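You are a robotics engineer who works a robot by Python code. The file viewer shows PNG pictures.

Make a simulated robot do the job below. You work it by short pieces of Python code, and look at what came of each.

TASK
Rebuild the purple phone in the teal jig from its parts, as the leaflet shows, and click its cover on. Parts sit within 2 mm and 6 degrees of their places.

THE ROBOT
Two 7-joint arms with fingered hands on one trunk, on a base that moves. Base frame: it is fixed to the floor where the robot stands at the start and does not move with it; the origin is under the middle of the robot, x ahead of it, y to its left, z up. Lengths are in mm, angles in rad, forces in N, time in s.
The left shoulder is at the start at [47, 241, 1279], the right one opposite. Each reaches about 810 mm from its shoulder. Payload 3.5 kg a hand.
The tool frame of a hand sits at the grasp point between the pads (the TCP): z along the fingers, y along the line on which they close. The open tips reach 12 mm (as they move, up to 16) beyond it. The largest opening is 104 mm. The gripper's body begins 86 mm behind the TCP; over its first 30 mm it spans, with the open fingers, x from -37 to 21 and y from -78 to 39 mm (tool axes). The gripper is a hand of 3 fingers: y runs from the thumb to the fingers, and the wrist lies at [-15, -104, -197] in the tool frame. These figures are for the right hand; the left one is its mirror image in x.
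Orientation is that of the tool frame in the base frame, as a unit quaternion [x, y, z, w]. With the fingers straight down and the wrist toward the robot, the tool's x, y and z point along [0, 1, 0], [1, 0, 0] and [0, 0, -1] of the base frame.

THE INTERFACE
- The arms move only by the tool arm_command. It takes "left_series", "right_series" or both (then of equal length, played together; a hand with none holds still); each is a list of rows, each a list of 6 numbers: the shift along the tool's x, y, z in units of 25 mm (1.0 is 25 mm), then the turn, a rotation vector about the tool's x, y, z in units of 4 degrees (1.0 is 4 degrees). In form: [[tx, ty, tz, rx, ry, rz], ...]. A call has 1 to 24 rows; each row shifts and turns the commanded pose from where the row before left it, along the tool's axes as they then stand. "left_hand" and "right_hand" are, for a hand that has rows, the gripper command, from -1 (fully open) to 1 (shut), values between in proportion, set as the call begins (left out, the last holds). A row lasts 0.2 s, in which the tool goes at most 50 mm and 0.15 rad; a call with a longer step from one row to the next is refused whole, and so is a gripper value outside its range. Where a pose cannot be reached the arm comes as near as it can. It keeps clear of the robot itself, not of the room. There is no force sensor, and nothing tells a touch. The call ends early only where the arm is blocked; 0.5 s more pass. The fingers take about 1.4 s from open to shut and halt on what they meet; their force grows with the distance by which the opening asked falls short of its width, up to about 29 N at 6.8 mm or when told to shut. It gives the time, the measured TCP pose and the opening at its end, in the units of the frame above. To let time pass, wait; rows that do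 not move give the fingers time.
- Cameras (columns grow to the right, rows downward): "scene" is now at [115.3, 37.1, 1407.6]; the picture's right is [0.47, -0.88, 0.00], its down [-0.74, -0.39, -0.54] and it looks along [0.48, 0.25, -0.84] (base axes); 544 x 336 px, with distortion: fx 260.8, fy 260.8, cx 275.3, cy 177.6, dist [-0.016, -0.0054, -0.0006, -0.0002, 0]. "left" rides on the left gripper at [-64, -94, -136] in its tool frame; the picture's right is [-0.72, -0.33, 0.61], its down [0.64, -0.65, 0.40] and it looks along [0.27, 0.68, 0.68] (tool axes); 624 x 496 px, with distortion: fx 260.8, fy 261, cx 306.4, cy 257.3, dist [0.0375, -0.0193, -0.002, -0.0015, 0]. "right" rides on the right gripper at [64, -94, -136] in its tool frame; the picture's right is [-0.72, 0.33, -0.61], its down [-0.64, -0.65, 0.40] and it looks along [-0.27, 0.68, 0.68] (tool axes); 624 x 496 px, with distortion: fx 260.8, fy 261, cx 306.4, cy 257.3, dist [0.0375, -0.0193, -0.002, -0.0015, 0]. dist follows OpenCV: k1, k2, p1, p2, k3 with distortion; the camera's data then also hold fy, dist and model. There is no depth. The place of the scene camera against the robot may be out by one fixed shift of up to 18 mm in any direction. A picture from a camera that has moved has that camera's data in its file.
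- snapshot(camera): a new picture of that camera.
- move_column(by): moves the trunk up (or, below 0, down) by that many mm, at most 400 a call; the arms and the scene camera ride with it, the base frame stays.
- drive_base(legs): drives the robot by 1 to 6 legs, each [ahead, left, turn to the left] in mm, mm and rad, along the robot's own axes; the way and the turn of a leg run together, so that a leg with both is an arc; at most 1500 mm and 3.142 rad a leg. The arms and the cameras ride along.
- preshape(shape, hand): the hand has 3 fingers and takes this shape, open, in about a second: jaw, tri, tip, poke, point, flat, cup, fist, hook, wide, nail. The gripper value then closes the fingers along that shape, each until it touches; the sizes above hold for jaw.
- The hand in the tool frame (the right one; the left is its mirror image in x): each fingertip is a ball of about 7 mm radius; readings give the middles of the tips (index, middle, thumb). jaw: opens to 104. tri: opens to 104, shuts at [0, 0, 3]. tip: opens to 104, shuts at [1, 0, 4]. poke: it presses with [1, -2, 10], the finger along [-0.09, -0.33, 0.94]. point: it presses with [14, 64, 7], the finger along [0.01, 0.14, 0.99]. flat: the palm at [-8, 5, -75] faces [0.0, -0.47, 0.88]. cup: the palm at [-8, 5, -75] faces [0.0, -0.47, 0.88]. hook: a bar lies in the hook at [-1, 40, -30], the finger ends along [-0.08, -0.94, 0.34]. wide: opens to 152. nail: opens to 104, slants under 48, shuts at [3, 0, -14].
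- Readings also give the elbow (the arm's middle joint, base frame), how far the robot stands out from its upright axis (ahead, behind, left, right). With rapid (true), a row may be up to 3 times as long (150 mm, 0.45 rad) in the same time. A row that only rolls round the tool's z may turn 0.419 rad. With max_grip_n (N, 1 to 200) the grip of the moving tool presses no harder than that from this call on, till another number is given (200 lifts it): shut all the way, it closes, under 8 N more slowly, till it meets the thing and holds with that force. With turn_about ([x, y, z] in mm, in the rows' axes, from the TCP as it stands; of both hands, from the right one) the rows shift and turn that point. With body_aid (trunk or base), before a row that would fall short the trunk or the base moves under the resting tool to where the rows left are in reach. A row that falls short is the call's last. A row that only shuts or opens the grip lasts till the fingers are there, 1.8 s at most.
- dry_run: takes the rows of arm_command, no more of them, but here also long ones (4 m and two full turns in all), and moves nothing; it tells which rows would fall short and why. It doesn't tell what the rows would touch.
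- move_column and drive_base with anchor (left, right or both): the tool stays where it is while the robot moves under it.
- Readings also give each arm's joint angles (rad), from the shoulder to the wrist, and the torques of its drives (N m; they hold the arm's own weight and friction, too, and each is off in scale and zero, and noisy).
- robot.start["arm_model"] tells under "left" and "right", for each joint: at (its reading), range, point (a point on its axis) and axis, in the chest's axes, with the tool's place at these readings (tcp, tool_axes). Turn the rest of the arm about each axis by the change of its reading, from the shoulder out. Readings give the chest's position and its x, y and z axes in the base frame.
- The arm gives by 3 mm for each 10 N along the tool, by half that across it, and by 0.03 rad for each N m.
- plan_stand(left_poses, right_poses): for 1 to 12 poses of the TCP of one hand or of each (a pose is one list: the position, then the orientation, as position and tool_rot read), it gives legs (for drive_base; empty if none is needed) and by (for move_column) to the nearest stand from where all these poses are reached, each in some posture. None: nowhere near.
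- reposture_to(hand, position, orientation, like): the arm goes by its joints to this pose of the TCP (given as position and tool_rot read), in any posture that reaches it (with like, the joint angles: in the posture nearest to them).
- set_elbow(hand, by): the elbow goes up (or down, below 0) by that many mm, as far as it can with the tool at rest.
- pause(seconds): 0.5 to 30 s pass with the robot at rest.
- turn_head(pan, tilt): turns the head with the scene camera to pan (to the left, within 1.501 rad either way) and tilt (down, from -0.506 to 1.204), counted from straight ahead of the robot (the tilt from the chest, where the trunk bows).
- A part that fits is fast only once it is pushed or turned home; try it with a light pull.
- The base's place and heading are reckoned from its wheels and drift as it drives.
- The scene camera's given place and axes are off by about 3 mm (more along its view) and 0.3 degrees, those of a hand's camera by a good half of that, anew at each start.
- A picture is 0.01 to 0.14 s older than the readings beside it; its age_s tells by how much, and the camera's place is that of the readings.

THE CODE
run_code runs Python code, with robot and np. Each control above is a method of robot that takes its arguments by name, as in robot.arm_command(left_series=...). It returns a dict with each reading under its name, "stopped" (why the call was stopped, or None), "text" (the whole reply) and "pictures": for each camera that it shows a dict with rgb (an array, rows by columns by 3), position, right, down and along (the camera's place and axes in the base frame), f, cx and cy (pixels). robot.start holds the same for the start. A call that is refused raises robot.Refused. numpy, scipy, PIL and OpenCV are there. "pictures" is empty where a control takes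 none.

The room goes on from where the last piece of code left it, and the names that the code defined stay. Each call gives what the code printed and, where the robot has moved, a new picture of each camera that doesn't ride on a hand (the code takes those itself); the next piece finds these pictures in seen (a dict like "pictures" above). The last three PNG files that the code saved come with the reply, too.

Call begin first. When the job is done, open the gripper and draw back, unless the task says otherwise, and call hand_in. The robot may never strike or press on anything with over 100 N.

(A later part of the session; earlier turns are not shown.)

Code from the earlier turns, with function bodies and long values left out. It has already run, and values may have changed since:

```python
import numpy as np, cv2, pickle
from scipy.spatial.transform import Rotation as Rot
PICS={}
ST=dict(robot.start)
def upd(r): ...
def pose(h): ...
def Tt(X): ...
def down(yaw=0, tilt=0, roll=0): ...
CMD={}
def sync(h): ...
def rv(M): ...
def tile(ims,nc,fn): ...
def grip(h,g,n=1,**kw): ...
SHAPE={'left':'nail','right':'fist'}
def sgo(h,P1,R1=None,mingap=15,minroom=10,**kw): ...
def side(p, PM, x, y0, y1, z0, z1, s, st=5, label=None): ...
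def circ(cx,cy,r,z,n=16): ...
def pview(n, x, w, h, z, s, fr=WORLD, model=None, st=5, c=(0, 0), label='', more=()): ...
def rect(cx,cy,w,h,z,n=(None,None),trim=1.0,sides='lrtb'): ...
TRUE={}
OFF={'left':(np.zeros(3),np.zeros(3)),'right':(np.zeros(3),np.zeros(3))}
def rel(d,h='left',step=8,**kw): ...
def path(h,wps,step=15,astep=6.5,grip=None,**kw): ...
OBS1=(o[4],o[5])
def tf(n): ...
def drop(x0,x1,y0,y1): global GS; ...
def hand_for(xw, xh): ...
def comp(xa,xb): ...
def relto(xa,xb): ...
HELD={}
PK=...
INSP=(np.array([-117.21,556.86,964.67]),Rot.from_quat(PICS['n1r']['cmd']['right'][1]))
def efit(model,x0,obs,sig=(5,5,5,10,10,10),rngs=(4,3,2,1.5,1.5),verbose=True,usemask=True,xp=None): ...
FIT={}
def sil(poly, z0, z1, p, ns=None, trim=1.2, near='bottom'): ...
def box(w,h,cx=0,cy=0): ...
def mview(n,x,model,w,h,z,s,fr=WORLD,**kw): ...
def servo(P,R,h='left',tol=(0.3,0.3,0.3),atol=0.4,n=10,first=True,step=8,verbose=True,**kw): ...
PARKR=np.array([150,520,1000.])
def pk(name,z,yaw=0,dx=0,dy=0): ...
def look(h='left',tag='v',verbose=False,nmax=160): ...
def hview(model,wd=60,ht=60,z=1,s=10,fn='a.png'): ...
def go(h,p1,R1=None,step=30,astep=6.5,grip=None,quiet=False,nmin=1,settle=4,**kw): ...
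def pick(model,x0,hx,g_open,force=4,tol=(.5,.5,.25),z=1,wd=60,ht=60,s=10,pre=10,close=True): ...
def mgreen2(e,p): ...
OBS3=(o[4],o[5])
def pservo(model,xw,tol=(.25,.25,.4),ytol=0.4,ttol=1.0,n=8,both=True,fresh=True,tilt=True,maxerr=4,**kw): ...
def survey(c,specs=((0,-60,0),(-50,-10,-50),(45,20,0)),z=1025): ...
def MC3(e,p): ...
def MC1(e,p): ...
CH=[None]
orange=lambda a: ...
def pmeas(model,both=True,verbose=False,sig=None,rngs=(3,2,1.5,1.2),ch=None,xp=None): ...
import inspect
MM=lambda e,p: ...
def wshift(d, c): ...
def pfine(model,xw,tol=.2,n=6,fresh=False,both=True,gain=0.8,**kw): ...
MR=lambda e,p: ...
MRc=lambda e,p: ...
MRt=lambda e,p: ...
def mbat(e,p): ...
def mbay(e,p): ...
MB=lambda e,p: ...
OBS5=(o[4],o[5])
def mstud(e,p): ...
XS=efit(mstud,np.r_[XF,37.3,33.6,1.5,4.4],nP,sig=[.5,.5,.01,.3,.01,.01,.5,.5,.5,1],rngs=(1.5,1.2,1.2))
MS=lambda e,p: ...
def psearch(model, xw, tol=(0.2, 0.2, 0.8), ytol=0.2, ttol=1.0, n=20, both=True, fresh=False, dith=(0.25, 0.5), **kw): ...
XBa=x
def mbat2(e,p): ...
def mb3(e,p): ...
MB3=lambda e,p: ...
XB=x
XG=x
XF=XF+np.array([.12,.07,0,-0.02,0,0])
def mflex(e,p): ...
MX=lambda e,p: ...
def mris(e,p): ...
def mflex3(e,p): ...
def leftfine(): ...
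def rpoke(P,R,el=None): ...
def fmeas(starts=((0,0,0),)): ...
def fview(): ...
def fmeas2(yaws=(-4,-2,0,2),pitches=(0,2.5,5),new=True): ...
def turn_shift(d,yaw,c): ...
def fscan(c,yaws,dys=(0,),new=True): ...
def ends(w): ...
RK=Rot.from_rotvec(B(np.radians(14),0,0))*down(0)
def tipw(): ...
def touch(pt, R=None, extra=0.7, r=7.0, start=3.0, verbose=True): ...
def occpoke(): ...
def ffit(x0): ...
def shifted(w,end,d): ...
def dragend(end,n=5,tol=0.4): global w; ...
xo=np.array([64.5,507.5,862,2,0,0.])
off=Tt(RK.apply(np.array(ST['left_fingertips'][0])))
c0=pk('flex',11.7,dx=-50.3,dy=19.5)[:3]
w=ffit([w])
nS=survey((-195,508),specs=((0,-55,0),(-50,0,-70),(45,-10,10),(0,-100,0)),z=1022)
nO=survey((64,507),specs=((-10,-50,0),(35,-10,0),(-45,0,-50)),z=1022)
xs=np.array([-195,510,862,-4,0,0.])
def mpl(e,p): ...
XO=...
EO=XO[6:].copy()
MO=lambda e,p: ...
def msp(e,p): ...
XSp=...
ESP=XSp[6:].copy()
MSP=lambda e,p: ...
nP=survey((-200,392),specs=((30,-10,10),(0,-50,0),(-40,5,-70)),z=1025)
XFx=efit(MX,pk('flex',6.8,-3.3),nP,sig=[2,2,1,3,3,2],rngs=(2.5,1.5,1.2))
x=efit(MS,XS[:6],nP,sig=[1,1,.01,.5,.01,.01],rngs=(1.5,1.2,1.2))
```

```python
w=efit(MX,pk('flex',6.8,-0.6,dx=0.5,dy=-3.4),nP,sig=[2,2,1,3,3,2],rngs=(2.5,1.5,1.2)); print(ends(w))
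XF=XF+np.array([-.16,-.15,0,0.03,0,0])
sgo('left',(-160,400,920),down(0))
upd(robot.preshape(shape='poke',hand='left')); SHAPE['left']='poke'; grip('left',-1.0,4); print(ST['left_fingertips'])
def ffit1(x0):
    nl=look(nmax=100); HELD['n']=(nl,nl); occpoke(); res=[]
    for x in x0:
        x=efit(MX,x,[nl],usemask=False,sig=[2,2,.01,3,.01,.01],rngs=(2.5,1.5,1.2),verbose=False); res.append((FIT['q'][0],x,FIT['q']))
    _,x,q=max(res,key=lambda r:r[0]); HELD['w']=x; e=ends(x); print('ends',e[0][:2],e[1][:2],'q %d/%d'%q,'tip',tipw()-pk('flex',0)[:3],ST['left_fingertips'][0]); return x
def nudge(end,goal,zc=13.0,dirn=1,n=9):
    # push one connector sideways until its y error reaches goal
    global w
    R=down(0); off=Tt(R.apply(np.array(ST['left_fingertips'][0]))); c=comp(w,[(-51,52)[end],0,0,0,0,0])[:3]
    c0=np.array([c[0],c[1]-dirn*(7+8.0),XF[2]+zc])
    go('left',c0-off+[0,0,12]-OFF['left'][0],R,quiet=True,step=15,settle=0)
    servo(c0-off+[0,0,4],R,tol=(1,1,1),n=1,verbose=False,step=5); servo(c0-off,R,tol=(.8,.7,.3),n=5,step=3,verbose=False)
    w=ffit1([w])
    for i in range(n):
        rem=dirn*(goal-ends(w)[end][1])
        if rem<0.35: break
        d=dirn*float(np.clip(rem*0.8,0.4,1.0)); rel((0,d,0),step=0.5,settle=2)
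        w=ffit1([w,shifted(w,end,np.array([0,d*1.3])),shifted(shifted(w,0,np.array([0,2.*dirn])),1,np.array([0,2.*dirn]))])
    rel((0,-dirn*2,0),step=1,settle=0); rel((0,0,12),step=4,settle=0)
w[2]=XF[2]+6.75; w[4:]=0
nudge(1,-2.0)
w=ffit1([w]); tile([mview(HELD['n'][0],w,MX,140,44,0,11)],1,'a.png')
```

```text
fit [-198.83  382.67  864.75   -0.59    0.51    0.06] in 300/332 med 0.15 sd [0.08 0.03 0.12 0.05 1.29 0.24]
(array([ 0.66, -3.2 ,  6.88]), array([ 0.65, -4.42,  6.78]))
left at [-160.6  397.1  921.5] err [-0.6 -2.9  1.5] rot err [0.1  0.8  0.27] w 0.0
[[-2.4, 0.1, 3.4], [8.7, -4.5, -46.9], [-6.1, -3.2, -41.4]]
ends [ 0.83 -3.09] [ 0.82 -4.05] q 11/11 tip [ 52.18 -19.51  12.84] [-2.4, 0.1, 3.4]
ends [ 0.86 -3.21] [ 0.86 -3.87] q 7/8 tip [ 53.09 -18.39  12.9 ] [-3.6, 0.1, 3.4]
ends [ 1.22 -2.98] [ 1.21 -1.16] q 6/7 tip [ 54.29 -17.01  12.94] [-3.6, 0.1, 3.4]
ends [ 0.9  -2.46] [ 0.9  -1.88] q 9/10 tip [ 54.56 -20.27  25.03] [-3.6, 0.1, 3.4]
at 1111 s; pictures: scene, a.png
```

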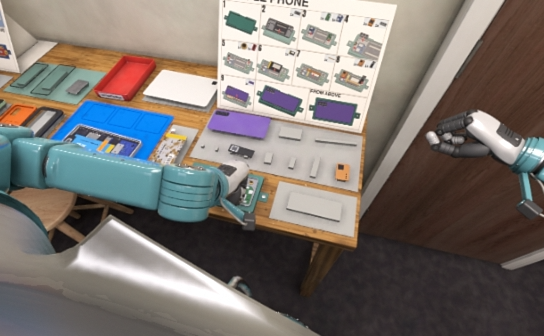

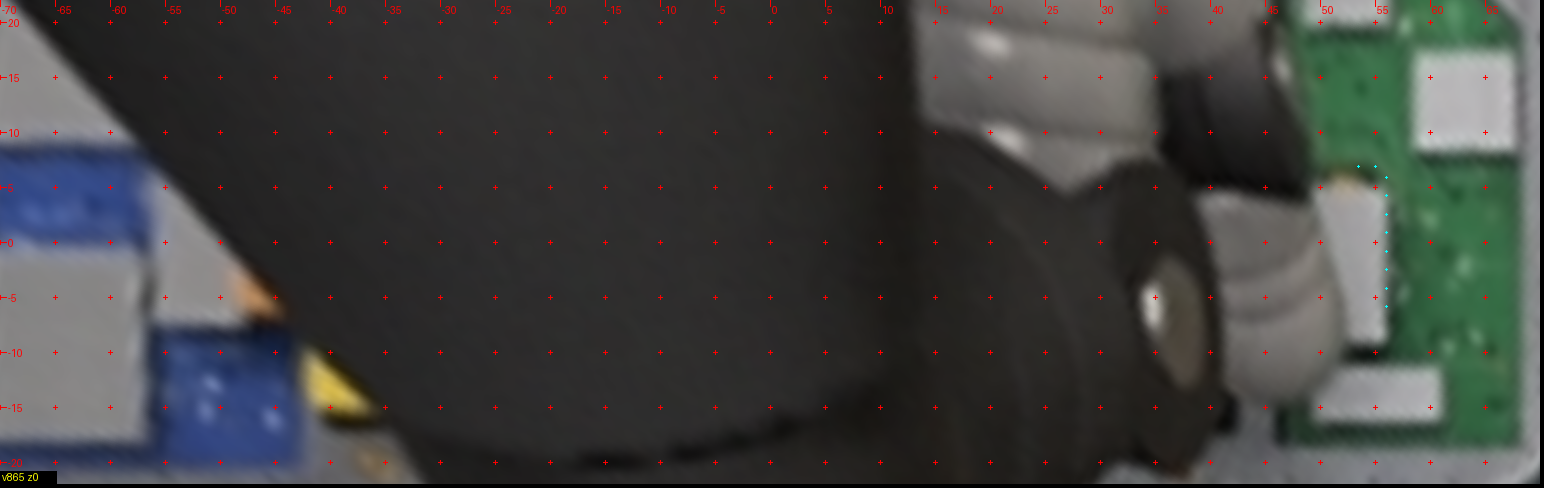

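```python
sgo('right',(20,520,970),OBS3[1]); sgo('right',OBS3[0],OBS3[1])
def ffit(x0):
    nl=look(nmax=100); nr=look('right',tag='r',nmax=100); HELD['n']=(nl,nr); occpoke(); res=[]
    for x in x0:
        x=x.copy(); x[2]=XF[2]+6.75; x[4:]=0
        x=efit(MX,x,[nl,nr],usemask=False,sig=[2,2,.15,3,.01,.1],rngs=(2.5,1.5,1.2),verbose=False); res.append((FIT['q'][0],x,FIT['q']))
    _,x,q=max(res,key=lambda r:r[0]); HELD['w']=x; e=ends(x); print('ends',e[0][:2],e[1][:2],'q %d/%d'%q,'tip',tipw()-pk('flex',0)[:3],ST['left_fingertips'][0]); return x
ffit1=ffit
w=ffit([pk('flex',6.75,-0.6,dx=0.7,dy=-3.7)])
nudge(1,-2.0)
w=ffit([w]); fview()
```

```text
right at [ 20.3 521.5 969.1] err [ 0.3  1.5 -0.9] rot err [-0.14 -0.44  0.01] w 0.0
right at [-69.3 525.2 908.7] err [0.8 2.8 0.1] rot err [-0.17 -0.42 -0.1 ] w 0.0
ends [ 0.86 -2.96] [ 0.86 -3.86] q 108/116 tip [ 54.48 -19.95  24.85] [-3.6, 0.1, 3.4]
ends [ 0.85 -2.89] [ 0.85 -3.86] q 74/82 tip [ 52.85 -18.39  12.96] [-3.6, 0.1, 3.4]
ends [ 0.87 -2.88] [ 0.87 -3.76] q 72/83 tip [ 52.82 -18.13  12.59] [-2.7, -0.1, 3.6]
ends [ 0.87 -2.92] [ 0.87 -3.69] q 61/74 tip [ 53.25 -16.51  13.45] [-3.3, 0.4, 2.7]
ends [ 0.9  -2.94] [ 0.9  -3.65] q 60/70 tip [ 52.97 -15.49  13.64] [-3.3, 0.4, 2.7]
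ends [ 0.83 -3.06] [ 0.83 -2.76] q 51/60 tip [ 52.79 -13.65  14.36] [-3.4, 1.2, 2.0]
ends [ 0.91 -3.07] [ 0.91 -2.85] q 57/67 tip [ 50.64 -14.38  13.18] [-1.6, -0.5, 2.3]
ends [ 0.94 -3.12] [ 0.93 -1.87] q 56/67 tip [ 50.46 -13.38  13.72] [-1.6, -0.5, 2.3]
ends [ 0.94 -3.07] [ 0.93 -1.63] q 89/98 tip [ 51.49 -14.16  25.08] [-2.2, 0.9, 2.7]
at 1127 s; pictures: scene, a.png
```

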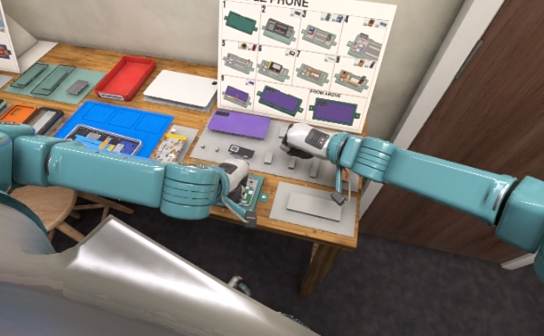

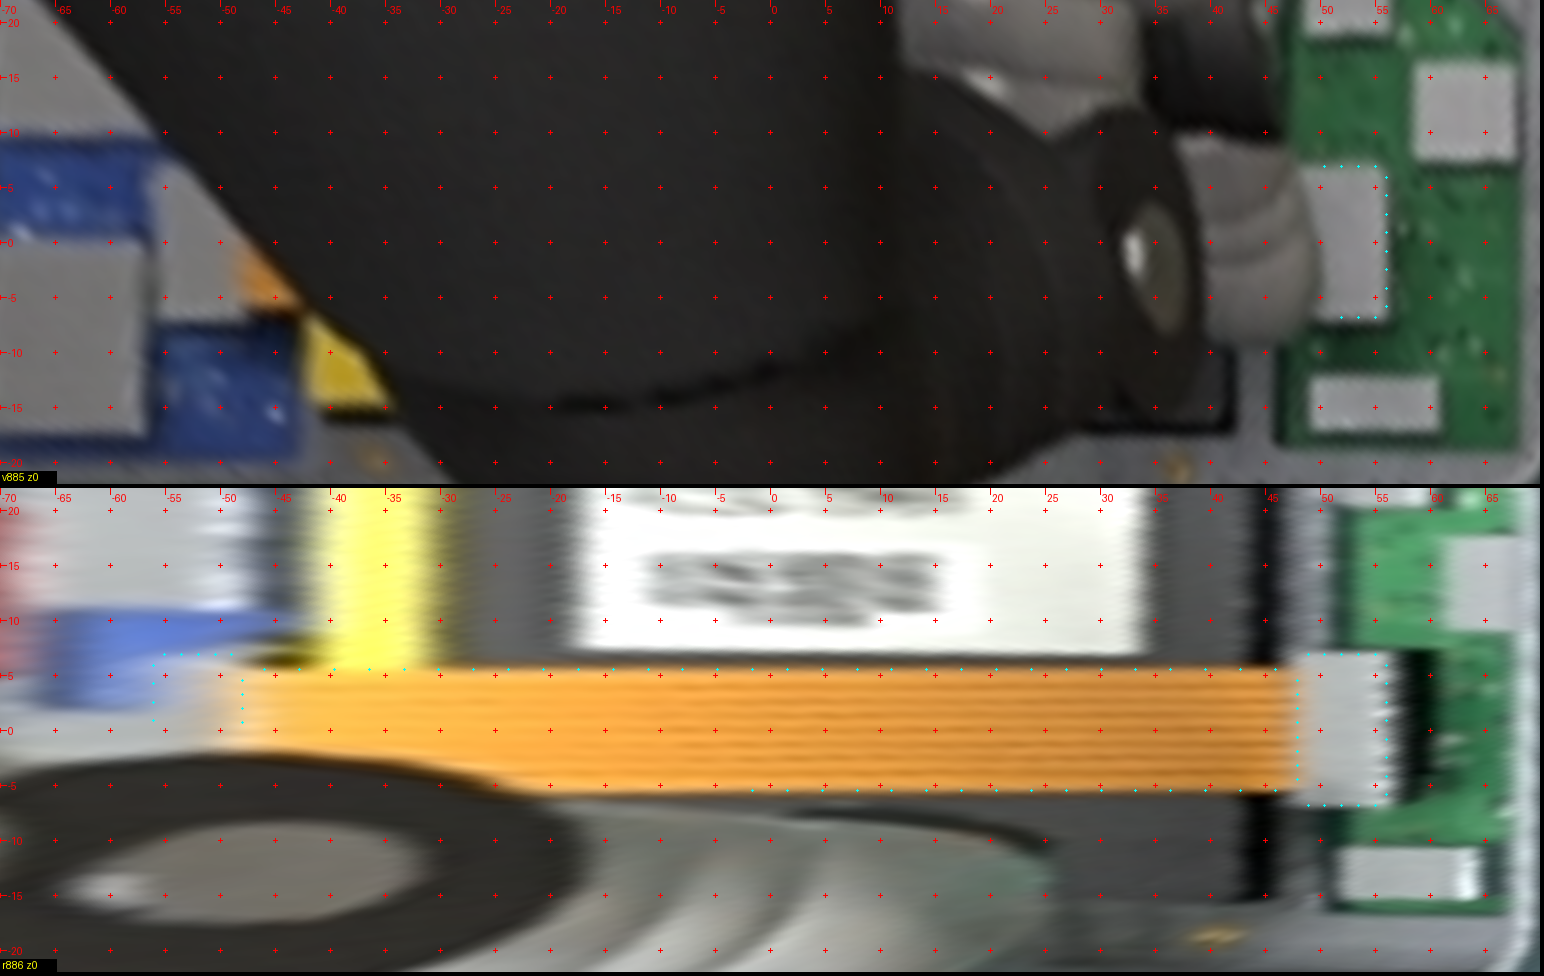

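```python
def nudge(end,goal,zc=13.0,dirn=1,n=9,gap0=6.0):
    global w
    R=down(0); off=Tt(R.apply(np.array(ST['left_fingertips'][0]))); c=comp(w,[(-51,52)[end],0,0,0,0,0])[:3]
    c0=np.array([c[0],c[1]-dirn*(7+gap0),XF[2]+zc])
    go('left',c0-off+[0,0,12]-OFF['left'][0],R,quiet=True,step=15,settle=0)
    servo(c0-off+[0,0,4],R,tol=(1,1,1),n=1,verbose=False,step=5); servo(c0-off,R,tol=(.8,.7,.3),n=5,step=3,verbose=False)
    w=ffit([w])
    for i in range(n):
        rem=dirn*(goal-ends(w)[end][1])
        if rem<0.4: break
        d=dirn*float(np.clip(rem*0.7,0.4,0.9)); rel((0,d,0),step=0.5,settle=2)
        w=ffit([w,shifted(w,end,np.array([0,d*1.3])),shifted(shifted(w,0,np.array([0,2.*dirn])),1,np.array([0,2.*dirn]))])
    rel((0,-dirn*2,0),step=1,settle=0); rel((0,0,12),step=4,settle=0)
nudge(0,-0.3,zc=12.6); w=ffit([w]); print('--')
nudge(1,-0.1); w=ffit([w]); fview()
```

```text
ends [ 1.06 -3.18] [ 1.05 -1.6 ] q 175/193 tip [-48.63 -17.26  13.39] [-3.0, -0.9, 1.7]
ends [ 0.99 -1.8 ] [ 0.99 -1.72] q 161/190 tip [-49.18 -13.34  11.58] [-2.2, 1.9, 4.9]
ends [ 0.95 -1.66] [ 0.95 -1.74] q 165/192 tip [-49.78 -13.74  13.54] [-1.5, 1.4, 2.9]
ends [ 1.01 -1.79] [ 1.01 -1.68] q 158/192 tip [-49.14 -14.68  12.1 ] [-2.3, -0.9, 3.6]
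ends [ 0.97 -1.52] [ 0.97 -1.66] q 158/189 tip [-49.58 -13.44  12.24] [-1.8, -0.6, 3.4]
ends [0.83 0.61] [ 0.8  -1.98] q 158/190 tip [-49.75 -10.48  13.58] [-2.0, 0.9, 2.0]
ends [0.84 0.98] [ 0.8 -1.9] q 174/201 tip [-48.68 -13.9   22.88] [-1.7, 0.5, 3.8]
--
ends [0.86 1.02] [ 0.83 -1.75] q 61/81 tip [ 52.68 -15.04  13.72] [-2.3, -0.1, 3.0]
ends [0.84 1.01] [ 0.81 -1.77] q 61/81 tip [ 52.77 -15.11  13.69] [-2.3, -0.1, 3.0]
ends [0.81 0.98] [ 0.78 -1.71] q 56/70 tip [ 53.48 -13.83  13.7 ] [-2.3, -0.1, 3.0]
ends [0.78 0.98] [ 0.75 -1.65] q 48/65 tip [ 53.22 -12.91  13.06] [-2.3, -0.1, 3.0]
ends [0.73 0.68] [0.73 0.51] q 57/70 tip [ 53.01 -12.3   13.64] [-1.2, 0.1, 2.7]
ends [0.65 0.73] [0.65 0.08] q 98/109 tip [ 53.94 -14.12  25.58] [-1.9, 0.5, 2.3]
at 1157 s; pictures: scene, a.png
```

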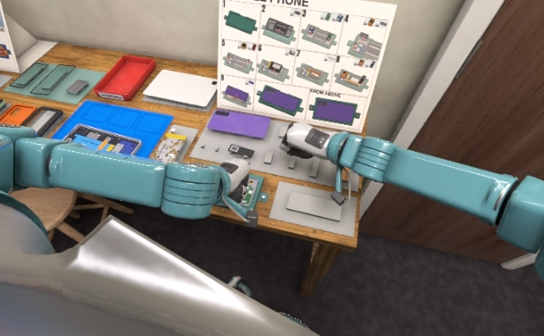

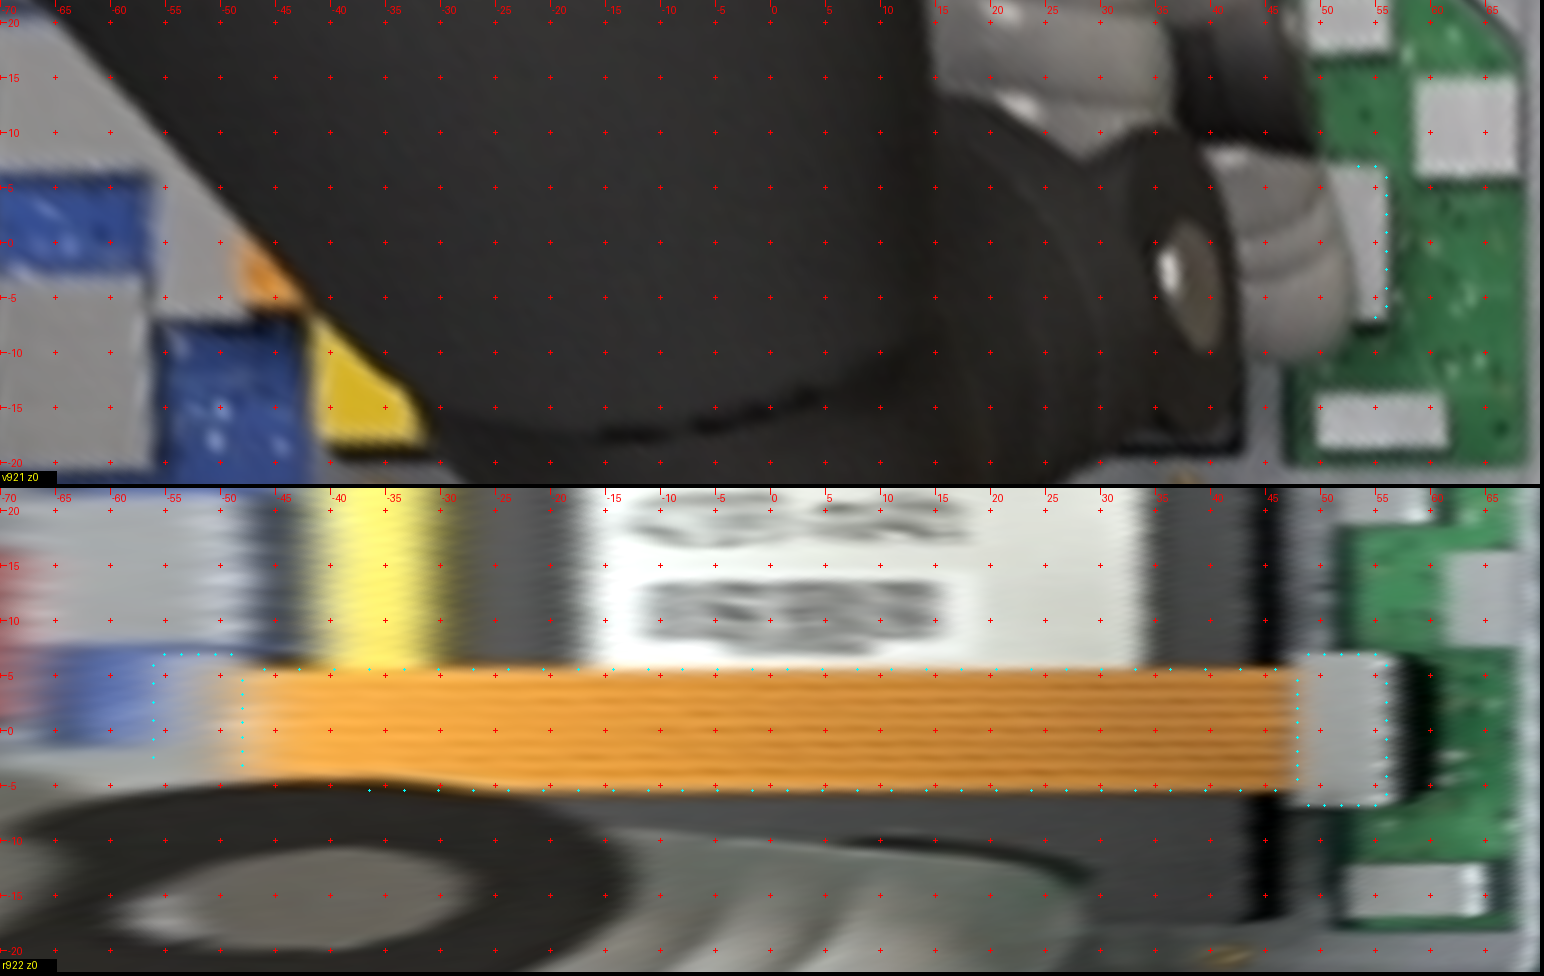

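```python
def tap(pt,over=2.5,R=None,hold=2,r=7.0,start=3.0,xy=0.7,lift=12):
    R=R or RK; off=Tt(R.apply(np.array(ST['left_fingertips'][0]))); P=np.array(pt,float)+[0,0,r]-off
    go('left',P+[0,0,start+10]-OFF['left'][0],R,quiet=True,step=15,settle=1)
    servo(P+[0,0,start],R,tol=(xy,xy,.6),n=4,verbose=False,step=4)
    h=tipw()[2]-pt[2]-r; C=Tt(CMD['left'][0]); Rc=CMD['left'][1]
    path('left',[(C-[0,0,h+over],Rc,4),(C-[0,0,h+over],Rc,hold)],step=3)
    n=look(nmax=80); t=tipw()-pt; tq=ST['left_joint torques'][:4]
    path('left',[(C+[0,0,lift-start],Rc,3)],step=6)
    print('tap: tip',t-[0,0,r],'cmd depth %.1f'%over,'finger',PICS[n]['st']['left_fingertips'][0],tq); return n
for u in(-52,52):
    tap(comp(w,[u,0,0,0,0,0])[:3]); w=ffit([w,pk('flex',6.75,-0.3)])
fview()
```

```text
tap: tip [0.02 0.55 0.39] cmd depth 2.5 finger [-1.9, 0.5, 2.3] [2.01, 6.94, 2.18, 2.71]
ends [0.33 0.65] [ 0.33 -0.1 ] q 189/214 tip [-49.72   0.82  24.84] [-1.9, 0.5, 2.3]
tap: tip [0.68 0.66 0.52] cmd depth 2.5 finger [-1.9, 0.5, 2.3] [2.8, 5.46, 2.44, 2.85]
ends [0.29 0.65] [ 0.28 -0.05] q 77/90 tip [52.92  0.01 25.53] [-1.9, 0.5, 2.3]
at 1170 s; pictures: scene, a.png
```

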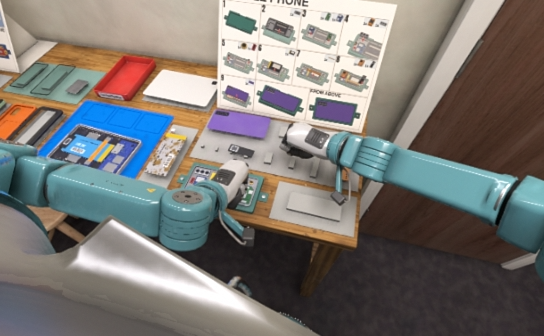

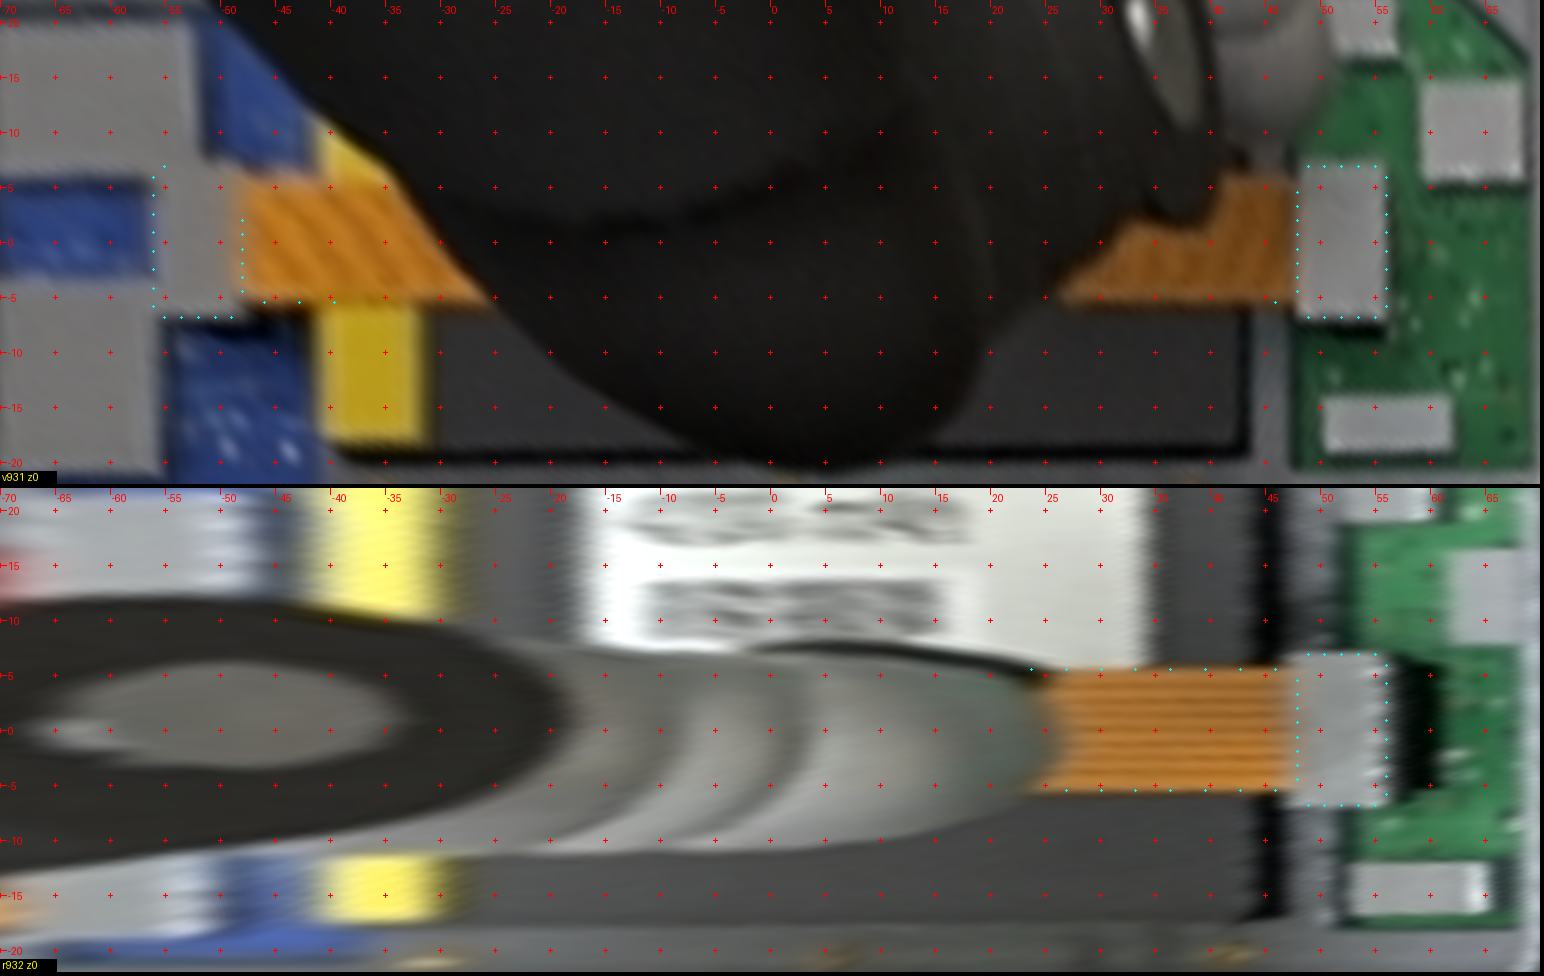

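```python
XFx=w.copy()
tap(pk('motor',5.1)[:3],over=1.8)
tap(pk('bat',6.0,dy=8)[:3],over=2.2)
tap(pk('cam3',7.2)[:3],over=1.8)
tap(pk('red',5.35)[:3],over=1.8)
tap(pk('cam1',5.8)[:3],over=1.8)
rel((0,0,40),step=12)
sgo('right',(20,520,970),OBS3[1]); sgo('right',PARKR+[50,0,0],INSP[1])
sgo('left',(-250,420,935),down(0))
upd(robot.preshape(shape='fist',hand='left')); SHAPE['left']='fist'
nL=survey((-258,395),specs=((-40,10,-70),(0,-50,0),(45,-10,10)),z=1022)
nR=survey((-148,395),specs=((0,-50,0),(40,-10,10),(-45,10,-70)),z=1022)
def checkall():
    CH[0]=orange; x=efit(MS,XS[:6],nL+nR,sig=[1,1,.01,.5,.01,.01],rngs=(1.5,1.2,1.2),verbose=False); CH[0]=None
    global XF
    XF=np.r_[x[:2],857.92,x[3],0,0]; print('frame',XF)
    for nm,m,x0,obs in (('bat',mbat2,XBa,nL+nR),('blue',MB3,XB,nL),('green',mgreen2,XG,nR),('flex',MX,XFx,nL+nR),('red',MRt,pk('red',2.95),nL),('motor',lambda e,p:circ(0,0,3.45,2.6,24),pk('motor',2.5),nR),('cam1',MC1,pk('cam1',1.9,90),nL),('cam3',MC3,pk('cam3',1.7),nL)):
        x=efit(m,x0,obs,sig=[1,1,1,1.5,2,2],rngs=(1.5,1.2),verbose=False); print(nm,relto(pk(nm,0),x),'q %d/%d'%FIT['q'])
checkall()
tile([pview(nL[1],XF,100,84,5,8,c=(-40,0)),pview(nR[1],XF,100,84,5,8,c=(40,0))],2,'a.png')
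```

```text
tap: tip [0.22 0.82 0.48] cmd depth 1.8 finger [-1.9, 0.5, 2.3] [4.12, 4.68, 3.36, 3.3]
tap: tip [0.39 0.17 0.39] cmd depth 2.2 finger [-1.9, 0.6, 2.9] [2.87, 5.96, 2.99, 3.2]
tap: tip [ 0.34 -0.66  0.43] cmd depth 1.8 finger [-1.8, -0.4, 2.4] [3.08, 8.13, 3.57, 3.01]
tap: tip [ 0.13 -0.3  -0.07] cmd depth 1.8 finger [-1.5, -0.1, 2.8] [2.02, 8.07, 2.83, 2.68]
tap: tip [-0.36 -2.02  0.79] cmd depth 1.8 finger [-2.3, -0.4, 2.7] [1.02, 7.18, 1.51, 2.09]
!! clock: 1204.9
left_position: [293.4, 362.9, 919.0]
left_tool_rot: [0.613, 0.781, 0.096, 0.073]
left_grip_width: 0.0
left_shape: poke
left_fingertips: [[-1.3, 1.5, 3.1], [8.7, -4.5, -46.9], [-6.1, -3.2, -41.4]]
left_joint angles: [0.164, 1.613, -1.185, 2.513, -0.429, -1.15, 2.002]
left_joint torques: [3.15, 8.54, 3.66, 3.1, -0.49, -0.28, -0.14]
left_elbow: [59.9, 543.8, 1260.6]
left hand out of rea
right at [ 19.  522.5 971.1] err [-1.   2.5  1.1] rot err [-0.28 -0.44  0.04] w 0.0
right at [ 198.2  520.7 1003. ] err [-1.8  0.7  3. ] rot err [ 0.12 -0.48 -0.2 ] w 0.0
left at [-246.2  415.4  931.5] err [ 3.8 -4.6 -3.5] rot err [0.17 0.71 0.02] w 0.0
frame [-208.17  398.73  857.92    0.05    0.      0.  ]
bat [ 0.13 -0.33  2.14 -0.19 -0.18 -0.14] q 524/763
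blue [-0.02  0.32  2.08  0.38  0.33  0.56] q 294/294
green [-0.09 -0.5   2.16  0.09  0.14  0.39] q 228/230
flex [-0.    0.2   6.84 -0.42  0.5  -0.16] q 496/533
red [-0.03  0.1   2.98 -0.44  0.39  0.4 ] q 79/150
motor [ 0.31 -0.2   2.35 -0.    0.44  0.07] q 72/72
cam1 [-0.23  0.07  1.98 90.29 -0.01  0.26] q 82/109
cam3 [ 0.1  -0.09  1.82  0.08  0.52  0.31] q 341/348
at 1223 s; pictures: scene, a.png
```

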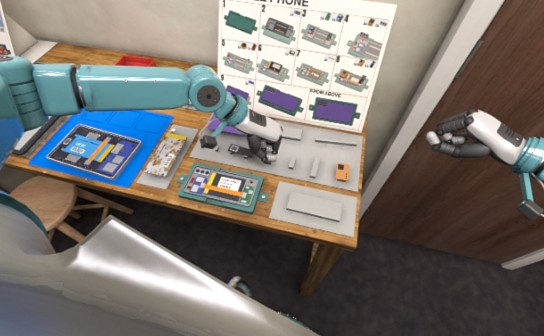

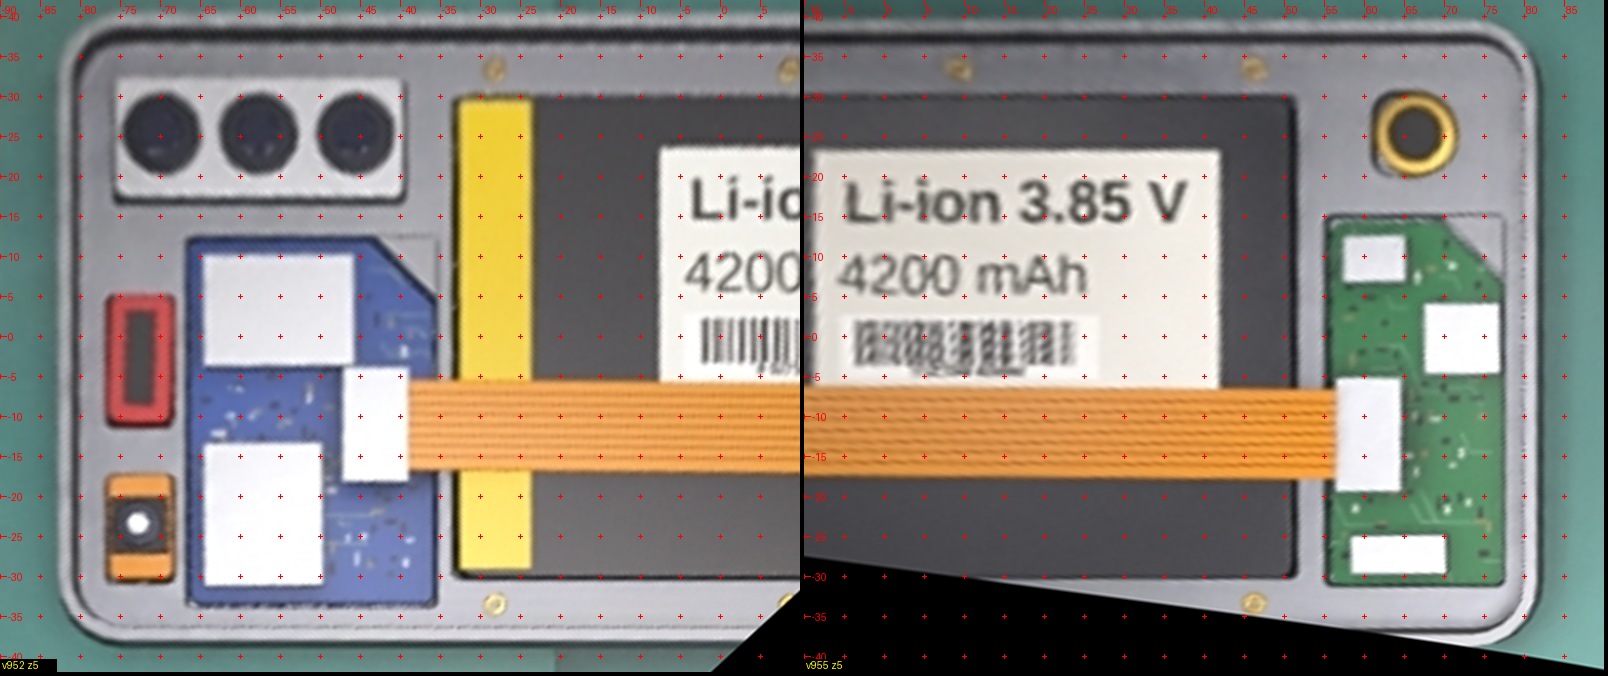

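```python
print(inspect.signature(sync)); print(CMD['left'][0],pose('left')[0])
ims=[]
for k in ('n1r_4','n1r_5'):
    p=PICS[k]; st=p['st']; PM=(np.array(st['left_position'],float),Rot.from_quat(st['left_tool_rot']).as_matrix())
    print(k,st['left_fingertips']); ims.append(side(p,PM,-1,-60,60,-35,12,12))
tile(ims,1,'a.png')
c=[(k,p['st']['left_grip_width'],p['st']['left_fingertips'][0],p['st']['left_fingertips'][2]) for k,p in PICS.items() if p.get('cam')=='left' and 'st' in p and p['st'].get('left_shape')=='nail' and 37<p['st']['left_grip_width']<60]
seen_=set()
for a in c:
    if a[1] not in seen_: print(a); seen_.add(a[1])
```

```text
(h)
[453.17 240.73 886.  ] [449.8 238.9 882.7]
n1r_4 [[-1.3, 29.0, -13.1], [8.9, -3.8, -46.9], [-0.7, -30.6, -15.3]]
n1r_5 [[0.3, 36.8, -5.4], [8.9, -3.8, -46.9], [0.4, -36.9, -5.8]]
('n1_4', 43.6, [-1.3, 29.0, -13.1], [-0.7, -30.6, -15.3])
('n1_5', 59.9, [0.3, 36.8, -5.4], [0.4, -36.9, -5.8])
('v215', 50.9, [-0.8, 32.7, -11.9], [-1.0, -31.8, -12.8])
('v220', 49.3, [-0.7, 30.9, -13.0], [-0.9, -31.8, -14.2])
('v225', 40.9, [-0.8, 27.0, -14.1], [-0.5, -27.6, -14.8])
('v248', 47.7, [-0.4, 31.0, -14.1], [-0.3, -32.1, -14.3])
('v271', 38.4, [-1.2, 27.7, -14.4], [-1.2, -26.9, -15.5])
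at 1223 s; pictures: a.png
```

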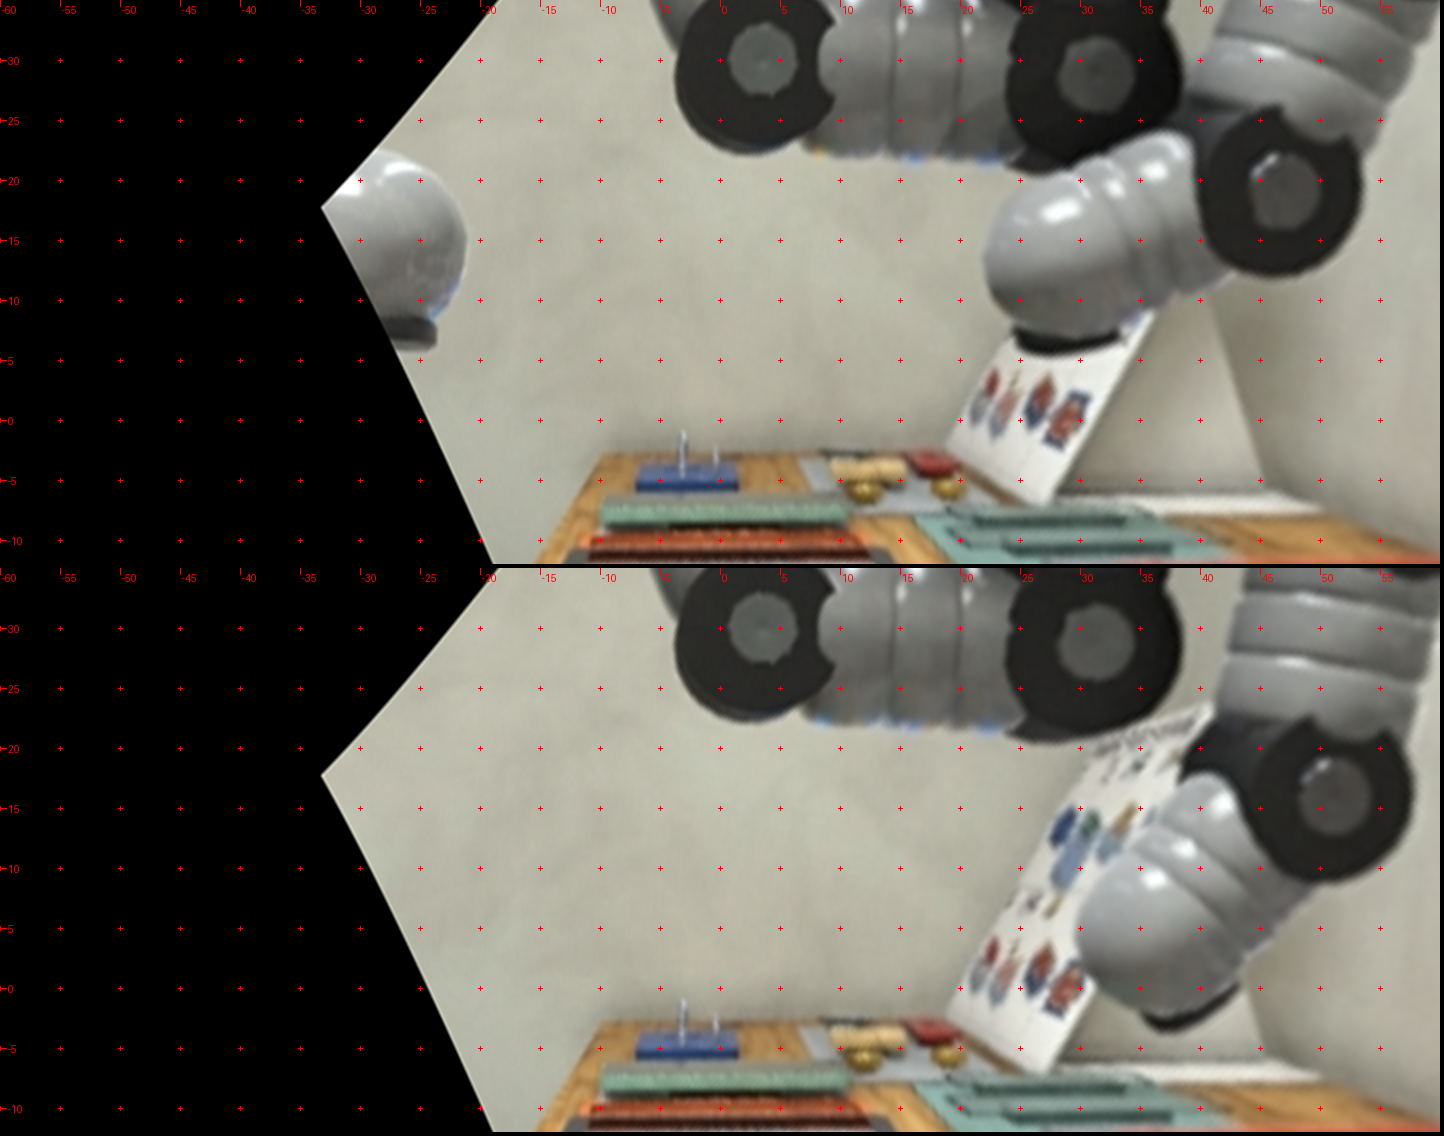

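```python
sgo('left',(-100,470,930),down(0)); sync('left'); OFF['left']=(np.zeros(3),np.zeros(3))
drop(44,86,478,536)
EO[0]=31.4; EO[1]=47.5; EO[2]=2.9
xo=efit(MO,XO[:6],nO+['lo1','lo2'],sig=[1,1,1,1,1,1],rngs=(1.5,1.2))
sgo('left',(60,500,925),down(2))
upd(robot.preshape(shape='nail',hand='left')); SHAPE['left']='nail'
grip('left',0.06,6); print(ST['left_grip_width'],ST['left_fingertips'])
hx=np.array([0.9,-0.2,5.9,0,0,0]); P,Rr=hand_for(xo,hx); print(P)
go('left',P+[0,0,25],Rr); look(); OFF['left']=(Tt(TRUE['left'][0]-CMD['left'][0]),rv(TRUE['left'][1]@CMD['left'][1].as_matrix().T)); print(OFF['left'])
pick(MO,xo,hx,0.06,wd=60,ht=76,z=2.9,s=11,close=False)
```

```text
left at [-99.5 466.3 926.4] err [ 0.5 -3.7 -3.6] rot err [0.15 0.55 0.2 ] w 0.0
fit [ 64.55 507.43 862.02   2.31  -0.05   0.3 ] in 500/609 med 0.20 sd [0.04 0.03 0.03 0.13 0.11 0.16]
left at [ 60.9 499.7 923. ] err [ 0.9 -0.3 -2. ] rot err [-0.02 -0.16 -0.01] w 0.0
49.4 [[-0.7, 32.2, -12.7], [8.5, -4.2, -47.3], [-0.5, -32.4, -13.9]]
[ 63.62 507.59 856.12]
left at [ 64.2 507.2 879.2] err [ 0.5 -0.4 -1.9] rot err [-0.07  0.04 -0.32] w 49.4
(array([ 0.65, -0.7 , -1.59]), array([ 0.,  0., -0.]))
v958 it 0 err [ 0.34 -0.02  0.21] [-0.03  0.02  0.22] n 98
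v967 it 8 err [ 0.6  -0.23  0.34] [-0.04  0.02  0.21] n 87
fit [ 64.62 507.31 862.02   2.37  -0.05   0.3 ] in 95/104 med 0.11 sd [0.11 0.12 0.01 0.4  0.01 0.01]
before closing [ 0.37 -0.08  5.56 -0.14  0.04 -0.02] 49.4 [[-0.7, 32.2, -12.7], [8.5, -4.2, -47.3], [-0.5, -32.4, -13.9]]
at 1245 s; pictures: scene, a.png
```

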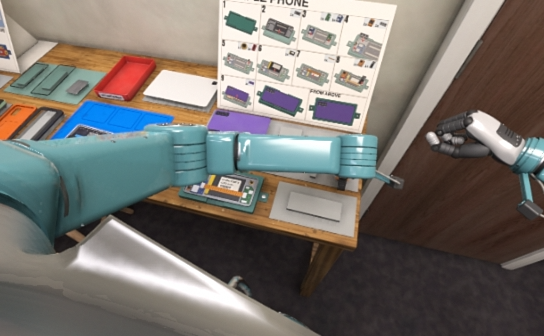

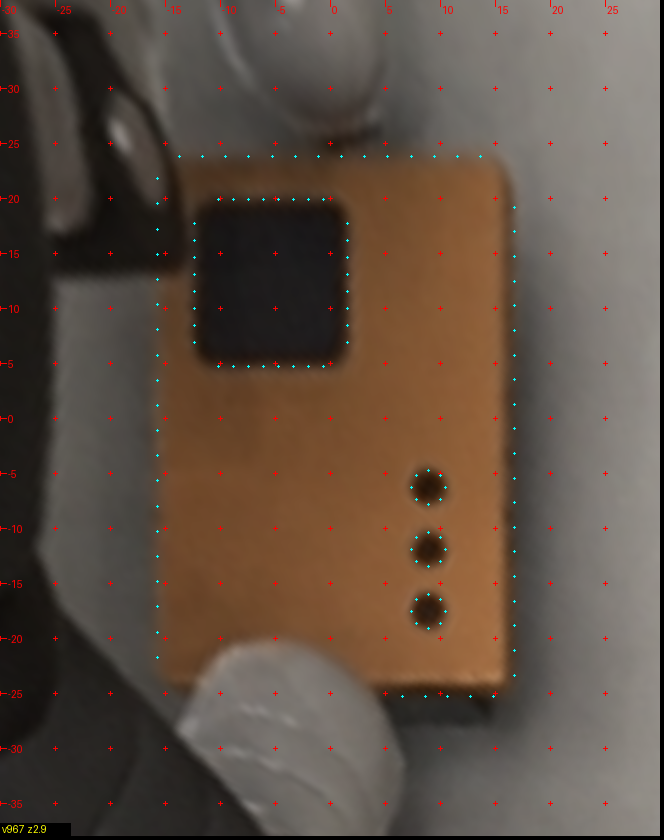

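```python
grip('left',1.0,1,max_grip_n=4); grip('left',None,2); print(ST['left_grip_width'],ST['left_fingertips'])
KW=dict(sig=[2,2,1,3,2,2],rngs=(3,2,1.5,1.2))
w=pmeas(MO,False,verbose=True,**KW); ims=[mview(HELD['n'][0],HELD['x'],MO,60,70,2.9,11,tf(HELD['n'][0]))]
if ST['left_grip_width']>35:
    rel((0,0,6),step=3)
    for i in range(2):
        w=pmeas(MO,False,verbose=True,**KW); print(ST['clock'],ST['left_grip_width'],ST['left_fingertips'])
        if i<1: grip('left',None,8)
    ims.append(mview(HELD['n'][0],HELD['x'],MO,60,70,2.9,11,tf(HELD['n'][0])))
tile(ims,2,'a.png')
```

```text
42.1 [[-1.6, 28.4, -14.9], [8.5, -3.0, -55.2], [-0.9, -29.5, -15.2]]
fit [ 0.52 -0.03  5.56 -0.06 -0.77  0.11] in 92/98 med 0.08 sd [0.41 0.61 0.78 0.4  0.6  0.87]
fit [ 0.5   0.02  5.46 -0.16 -0.77  0.73] in 91/110 med 0.11 sd [0.41 0.61 0.78 0.4  0.59 0.87]
1247.8 42.1 [[-1.6, 28.4, -14.9], [8.5, -3.0, -55.2], [-0.9, -29.5, -15.2]]
fit [ 0.45  0.07  5.39 -0.14 -0.81  0.91] in 92/112 med 0.12 sd [0.41 0.6  0.78 0.4  0.59 0.87]
1249.5 42.1 [[-1.6, 28.4, -14.9], [8.5, -3.0, -55.2], [-0.9, -29.5, -15.2]]
at 1250 s; pictures: scene, a.png
```

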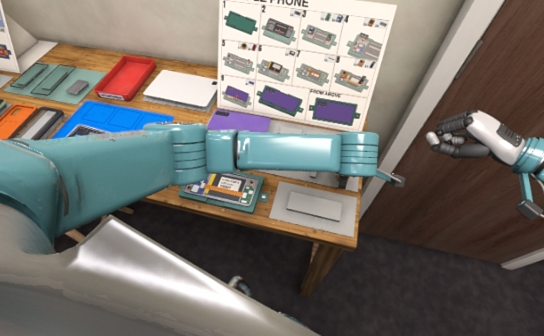

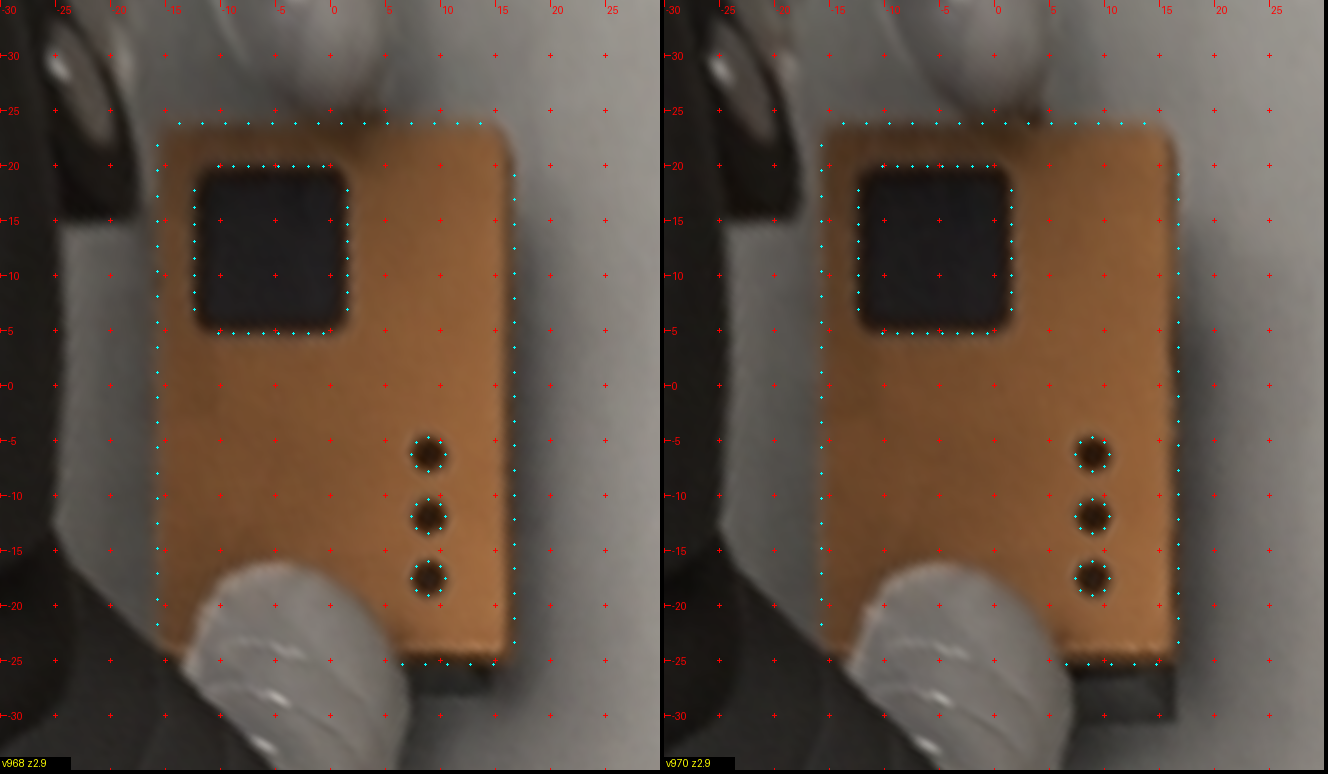

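```python
PK['plate']=(-51.15,-10.4)
rel((0,0,14),step=5)
for xw in (np.array([-80,440,882,1,0,0.]),pk('plate',24)):
    P,Rr=hand_for(xw,HELD['x']); go('left',P-OFF['left'][0],Rr,step=20,astep=3,settle=1)
P,Rr=hand_for(pk('plate',16),HELD['x']); go('left',P-OFF['left'][0],Rr,step=5)
sgo('right',(20,520,980),OBS1[1],settle=0); sgo('right',OBS1[0],OBS1[1])
KW=dict(sig=[1.5,1.5,1.5,2,3,3],rngs=(2.5,2,1.5,1.2))
w=pservo(MO,pk('plate',11.5),tol=(.7,.7,1.0),ytol=0.6,ttol=1.0,n=3,maxerr=9,**KW); print(ST['left_grip_width'],FIT['sd'])
hview(MO,60,70,2.9,11)
```

```text
left at [-81.3 440.8 877.4] err [ 0.6  0.4 -1.4] rot err [0.   0.24 0.11] w 42.1
left at [-259.5  387.1  878.9] err [ 1.7 -1.6  0.2] rot err [-0.1   0.01 -0.09] w 42.1
left at [-261.3  388.1  869.6] err [-0.1 -0.5 -1.1] rot err [-0.08  0.17  0.08] w 42.1
right at [ 18.6 521.3 980.9] err [-1.4  1.3  0.9] rot err [ 0.16 -0.13 -0.39] w 0.0
right at [-137.2  528.4  951.5] err [-0.6  1.5 -0.4] rot err [ 0.08 -0.01 -0.33] w 0.0
v971 err [-1.05 -0.1   5.15] rot [-0.01  1.54  0.41] held [ 0.45  0.07  5.42  0.21 -0.73  2.3 ] q 184/215 offz -1.6
v973 err [-0.48  0.3   0.56] rot [-0.21  0.48 -0.08] held [ 0.47  0.02  5.46  0.22 -0.83  2.63] q 196/217 offz -1.6
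42.1 [0.12 0.07 0.09 0.33 0.33 0.37]
at 1262 s; pictures: scene, a.png
```

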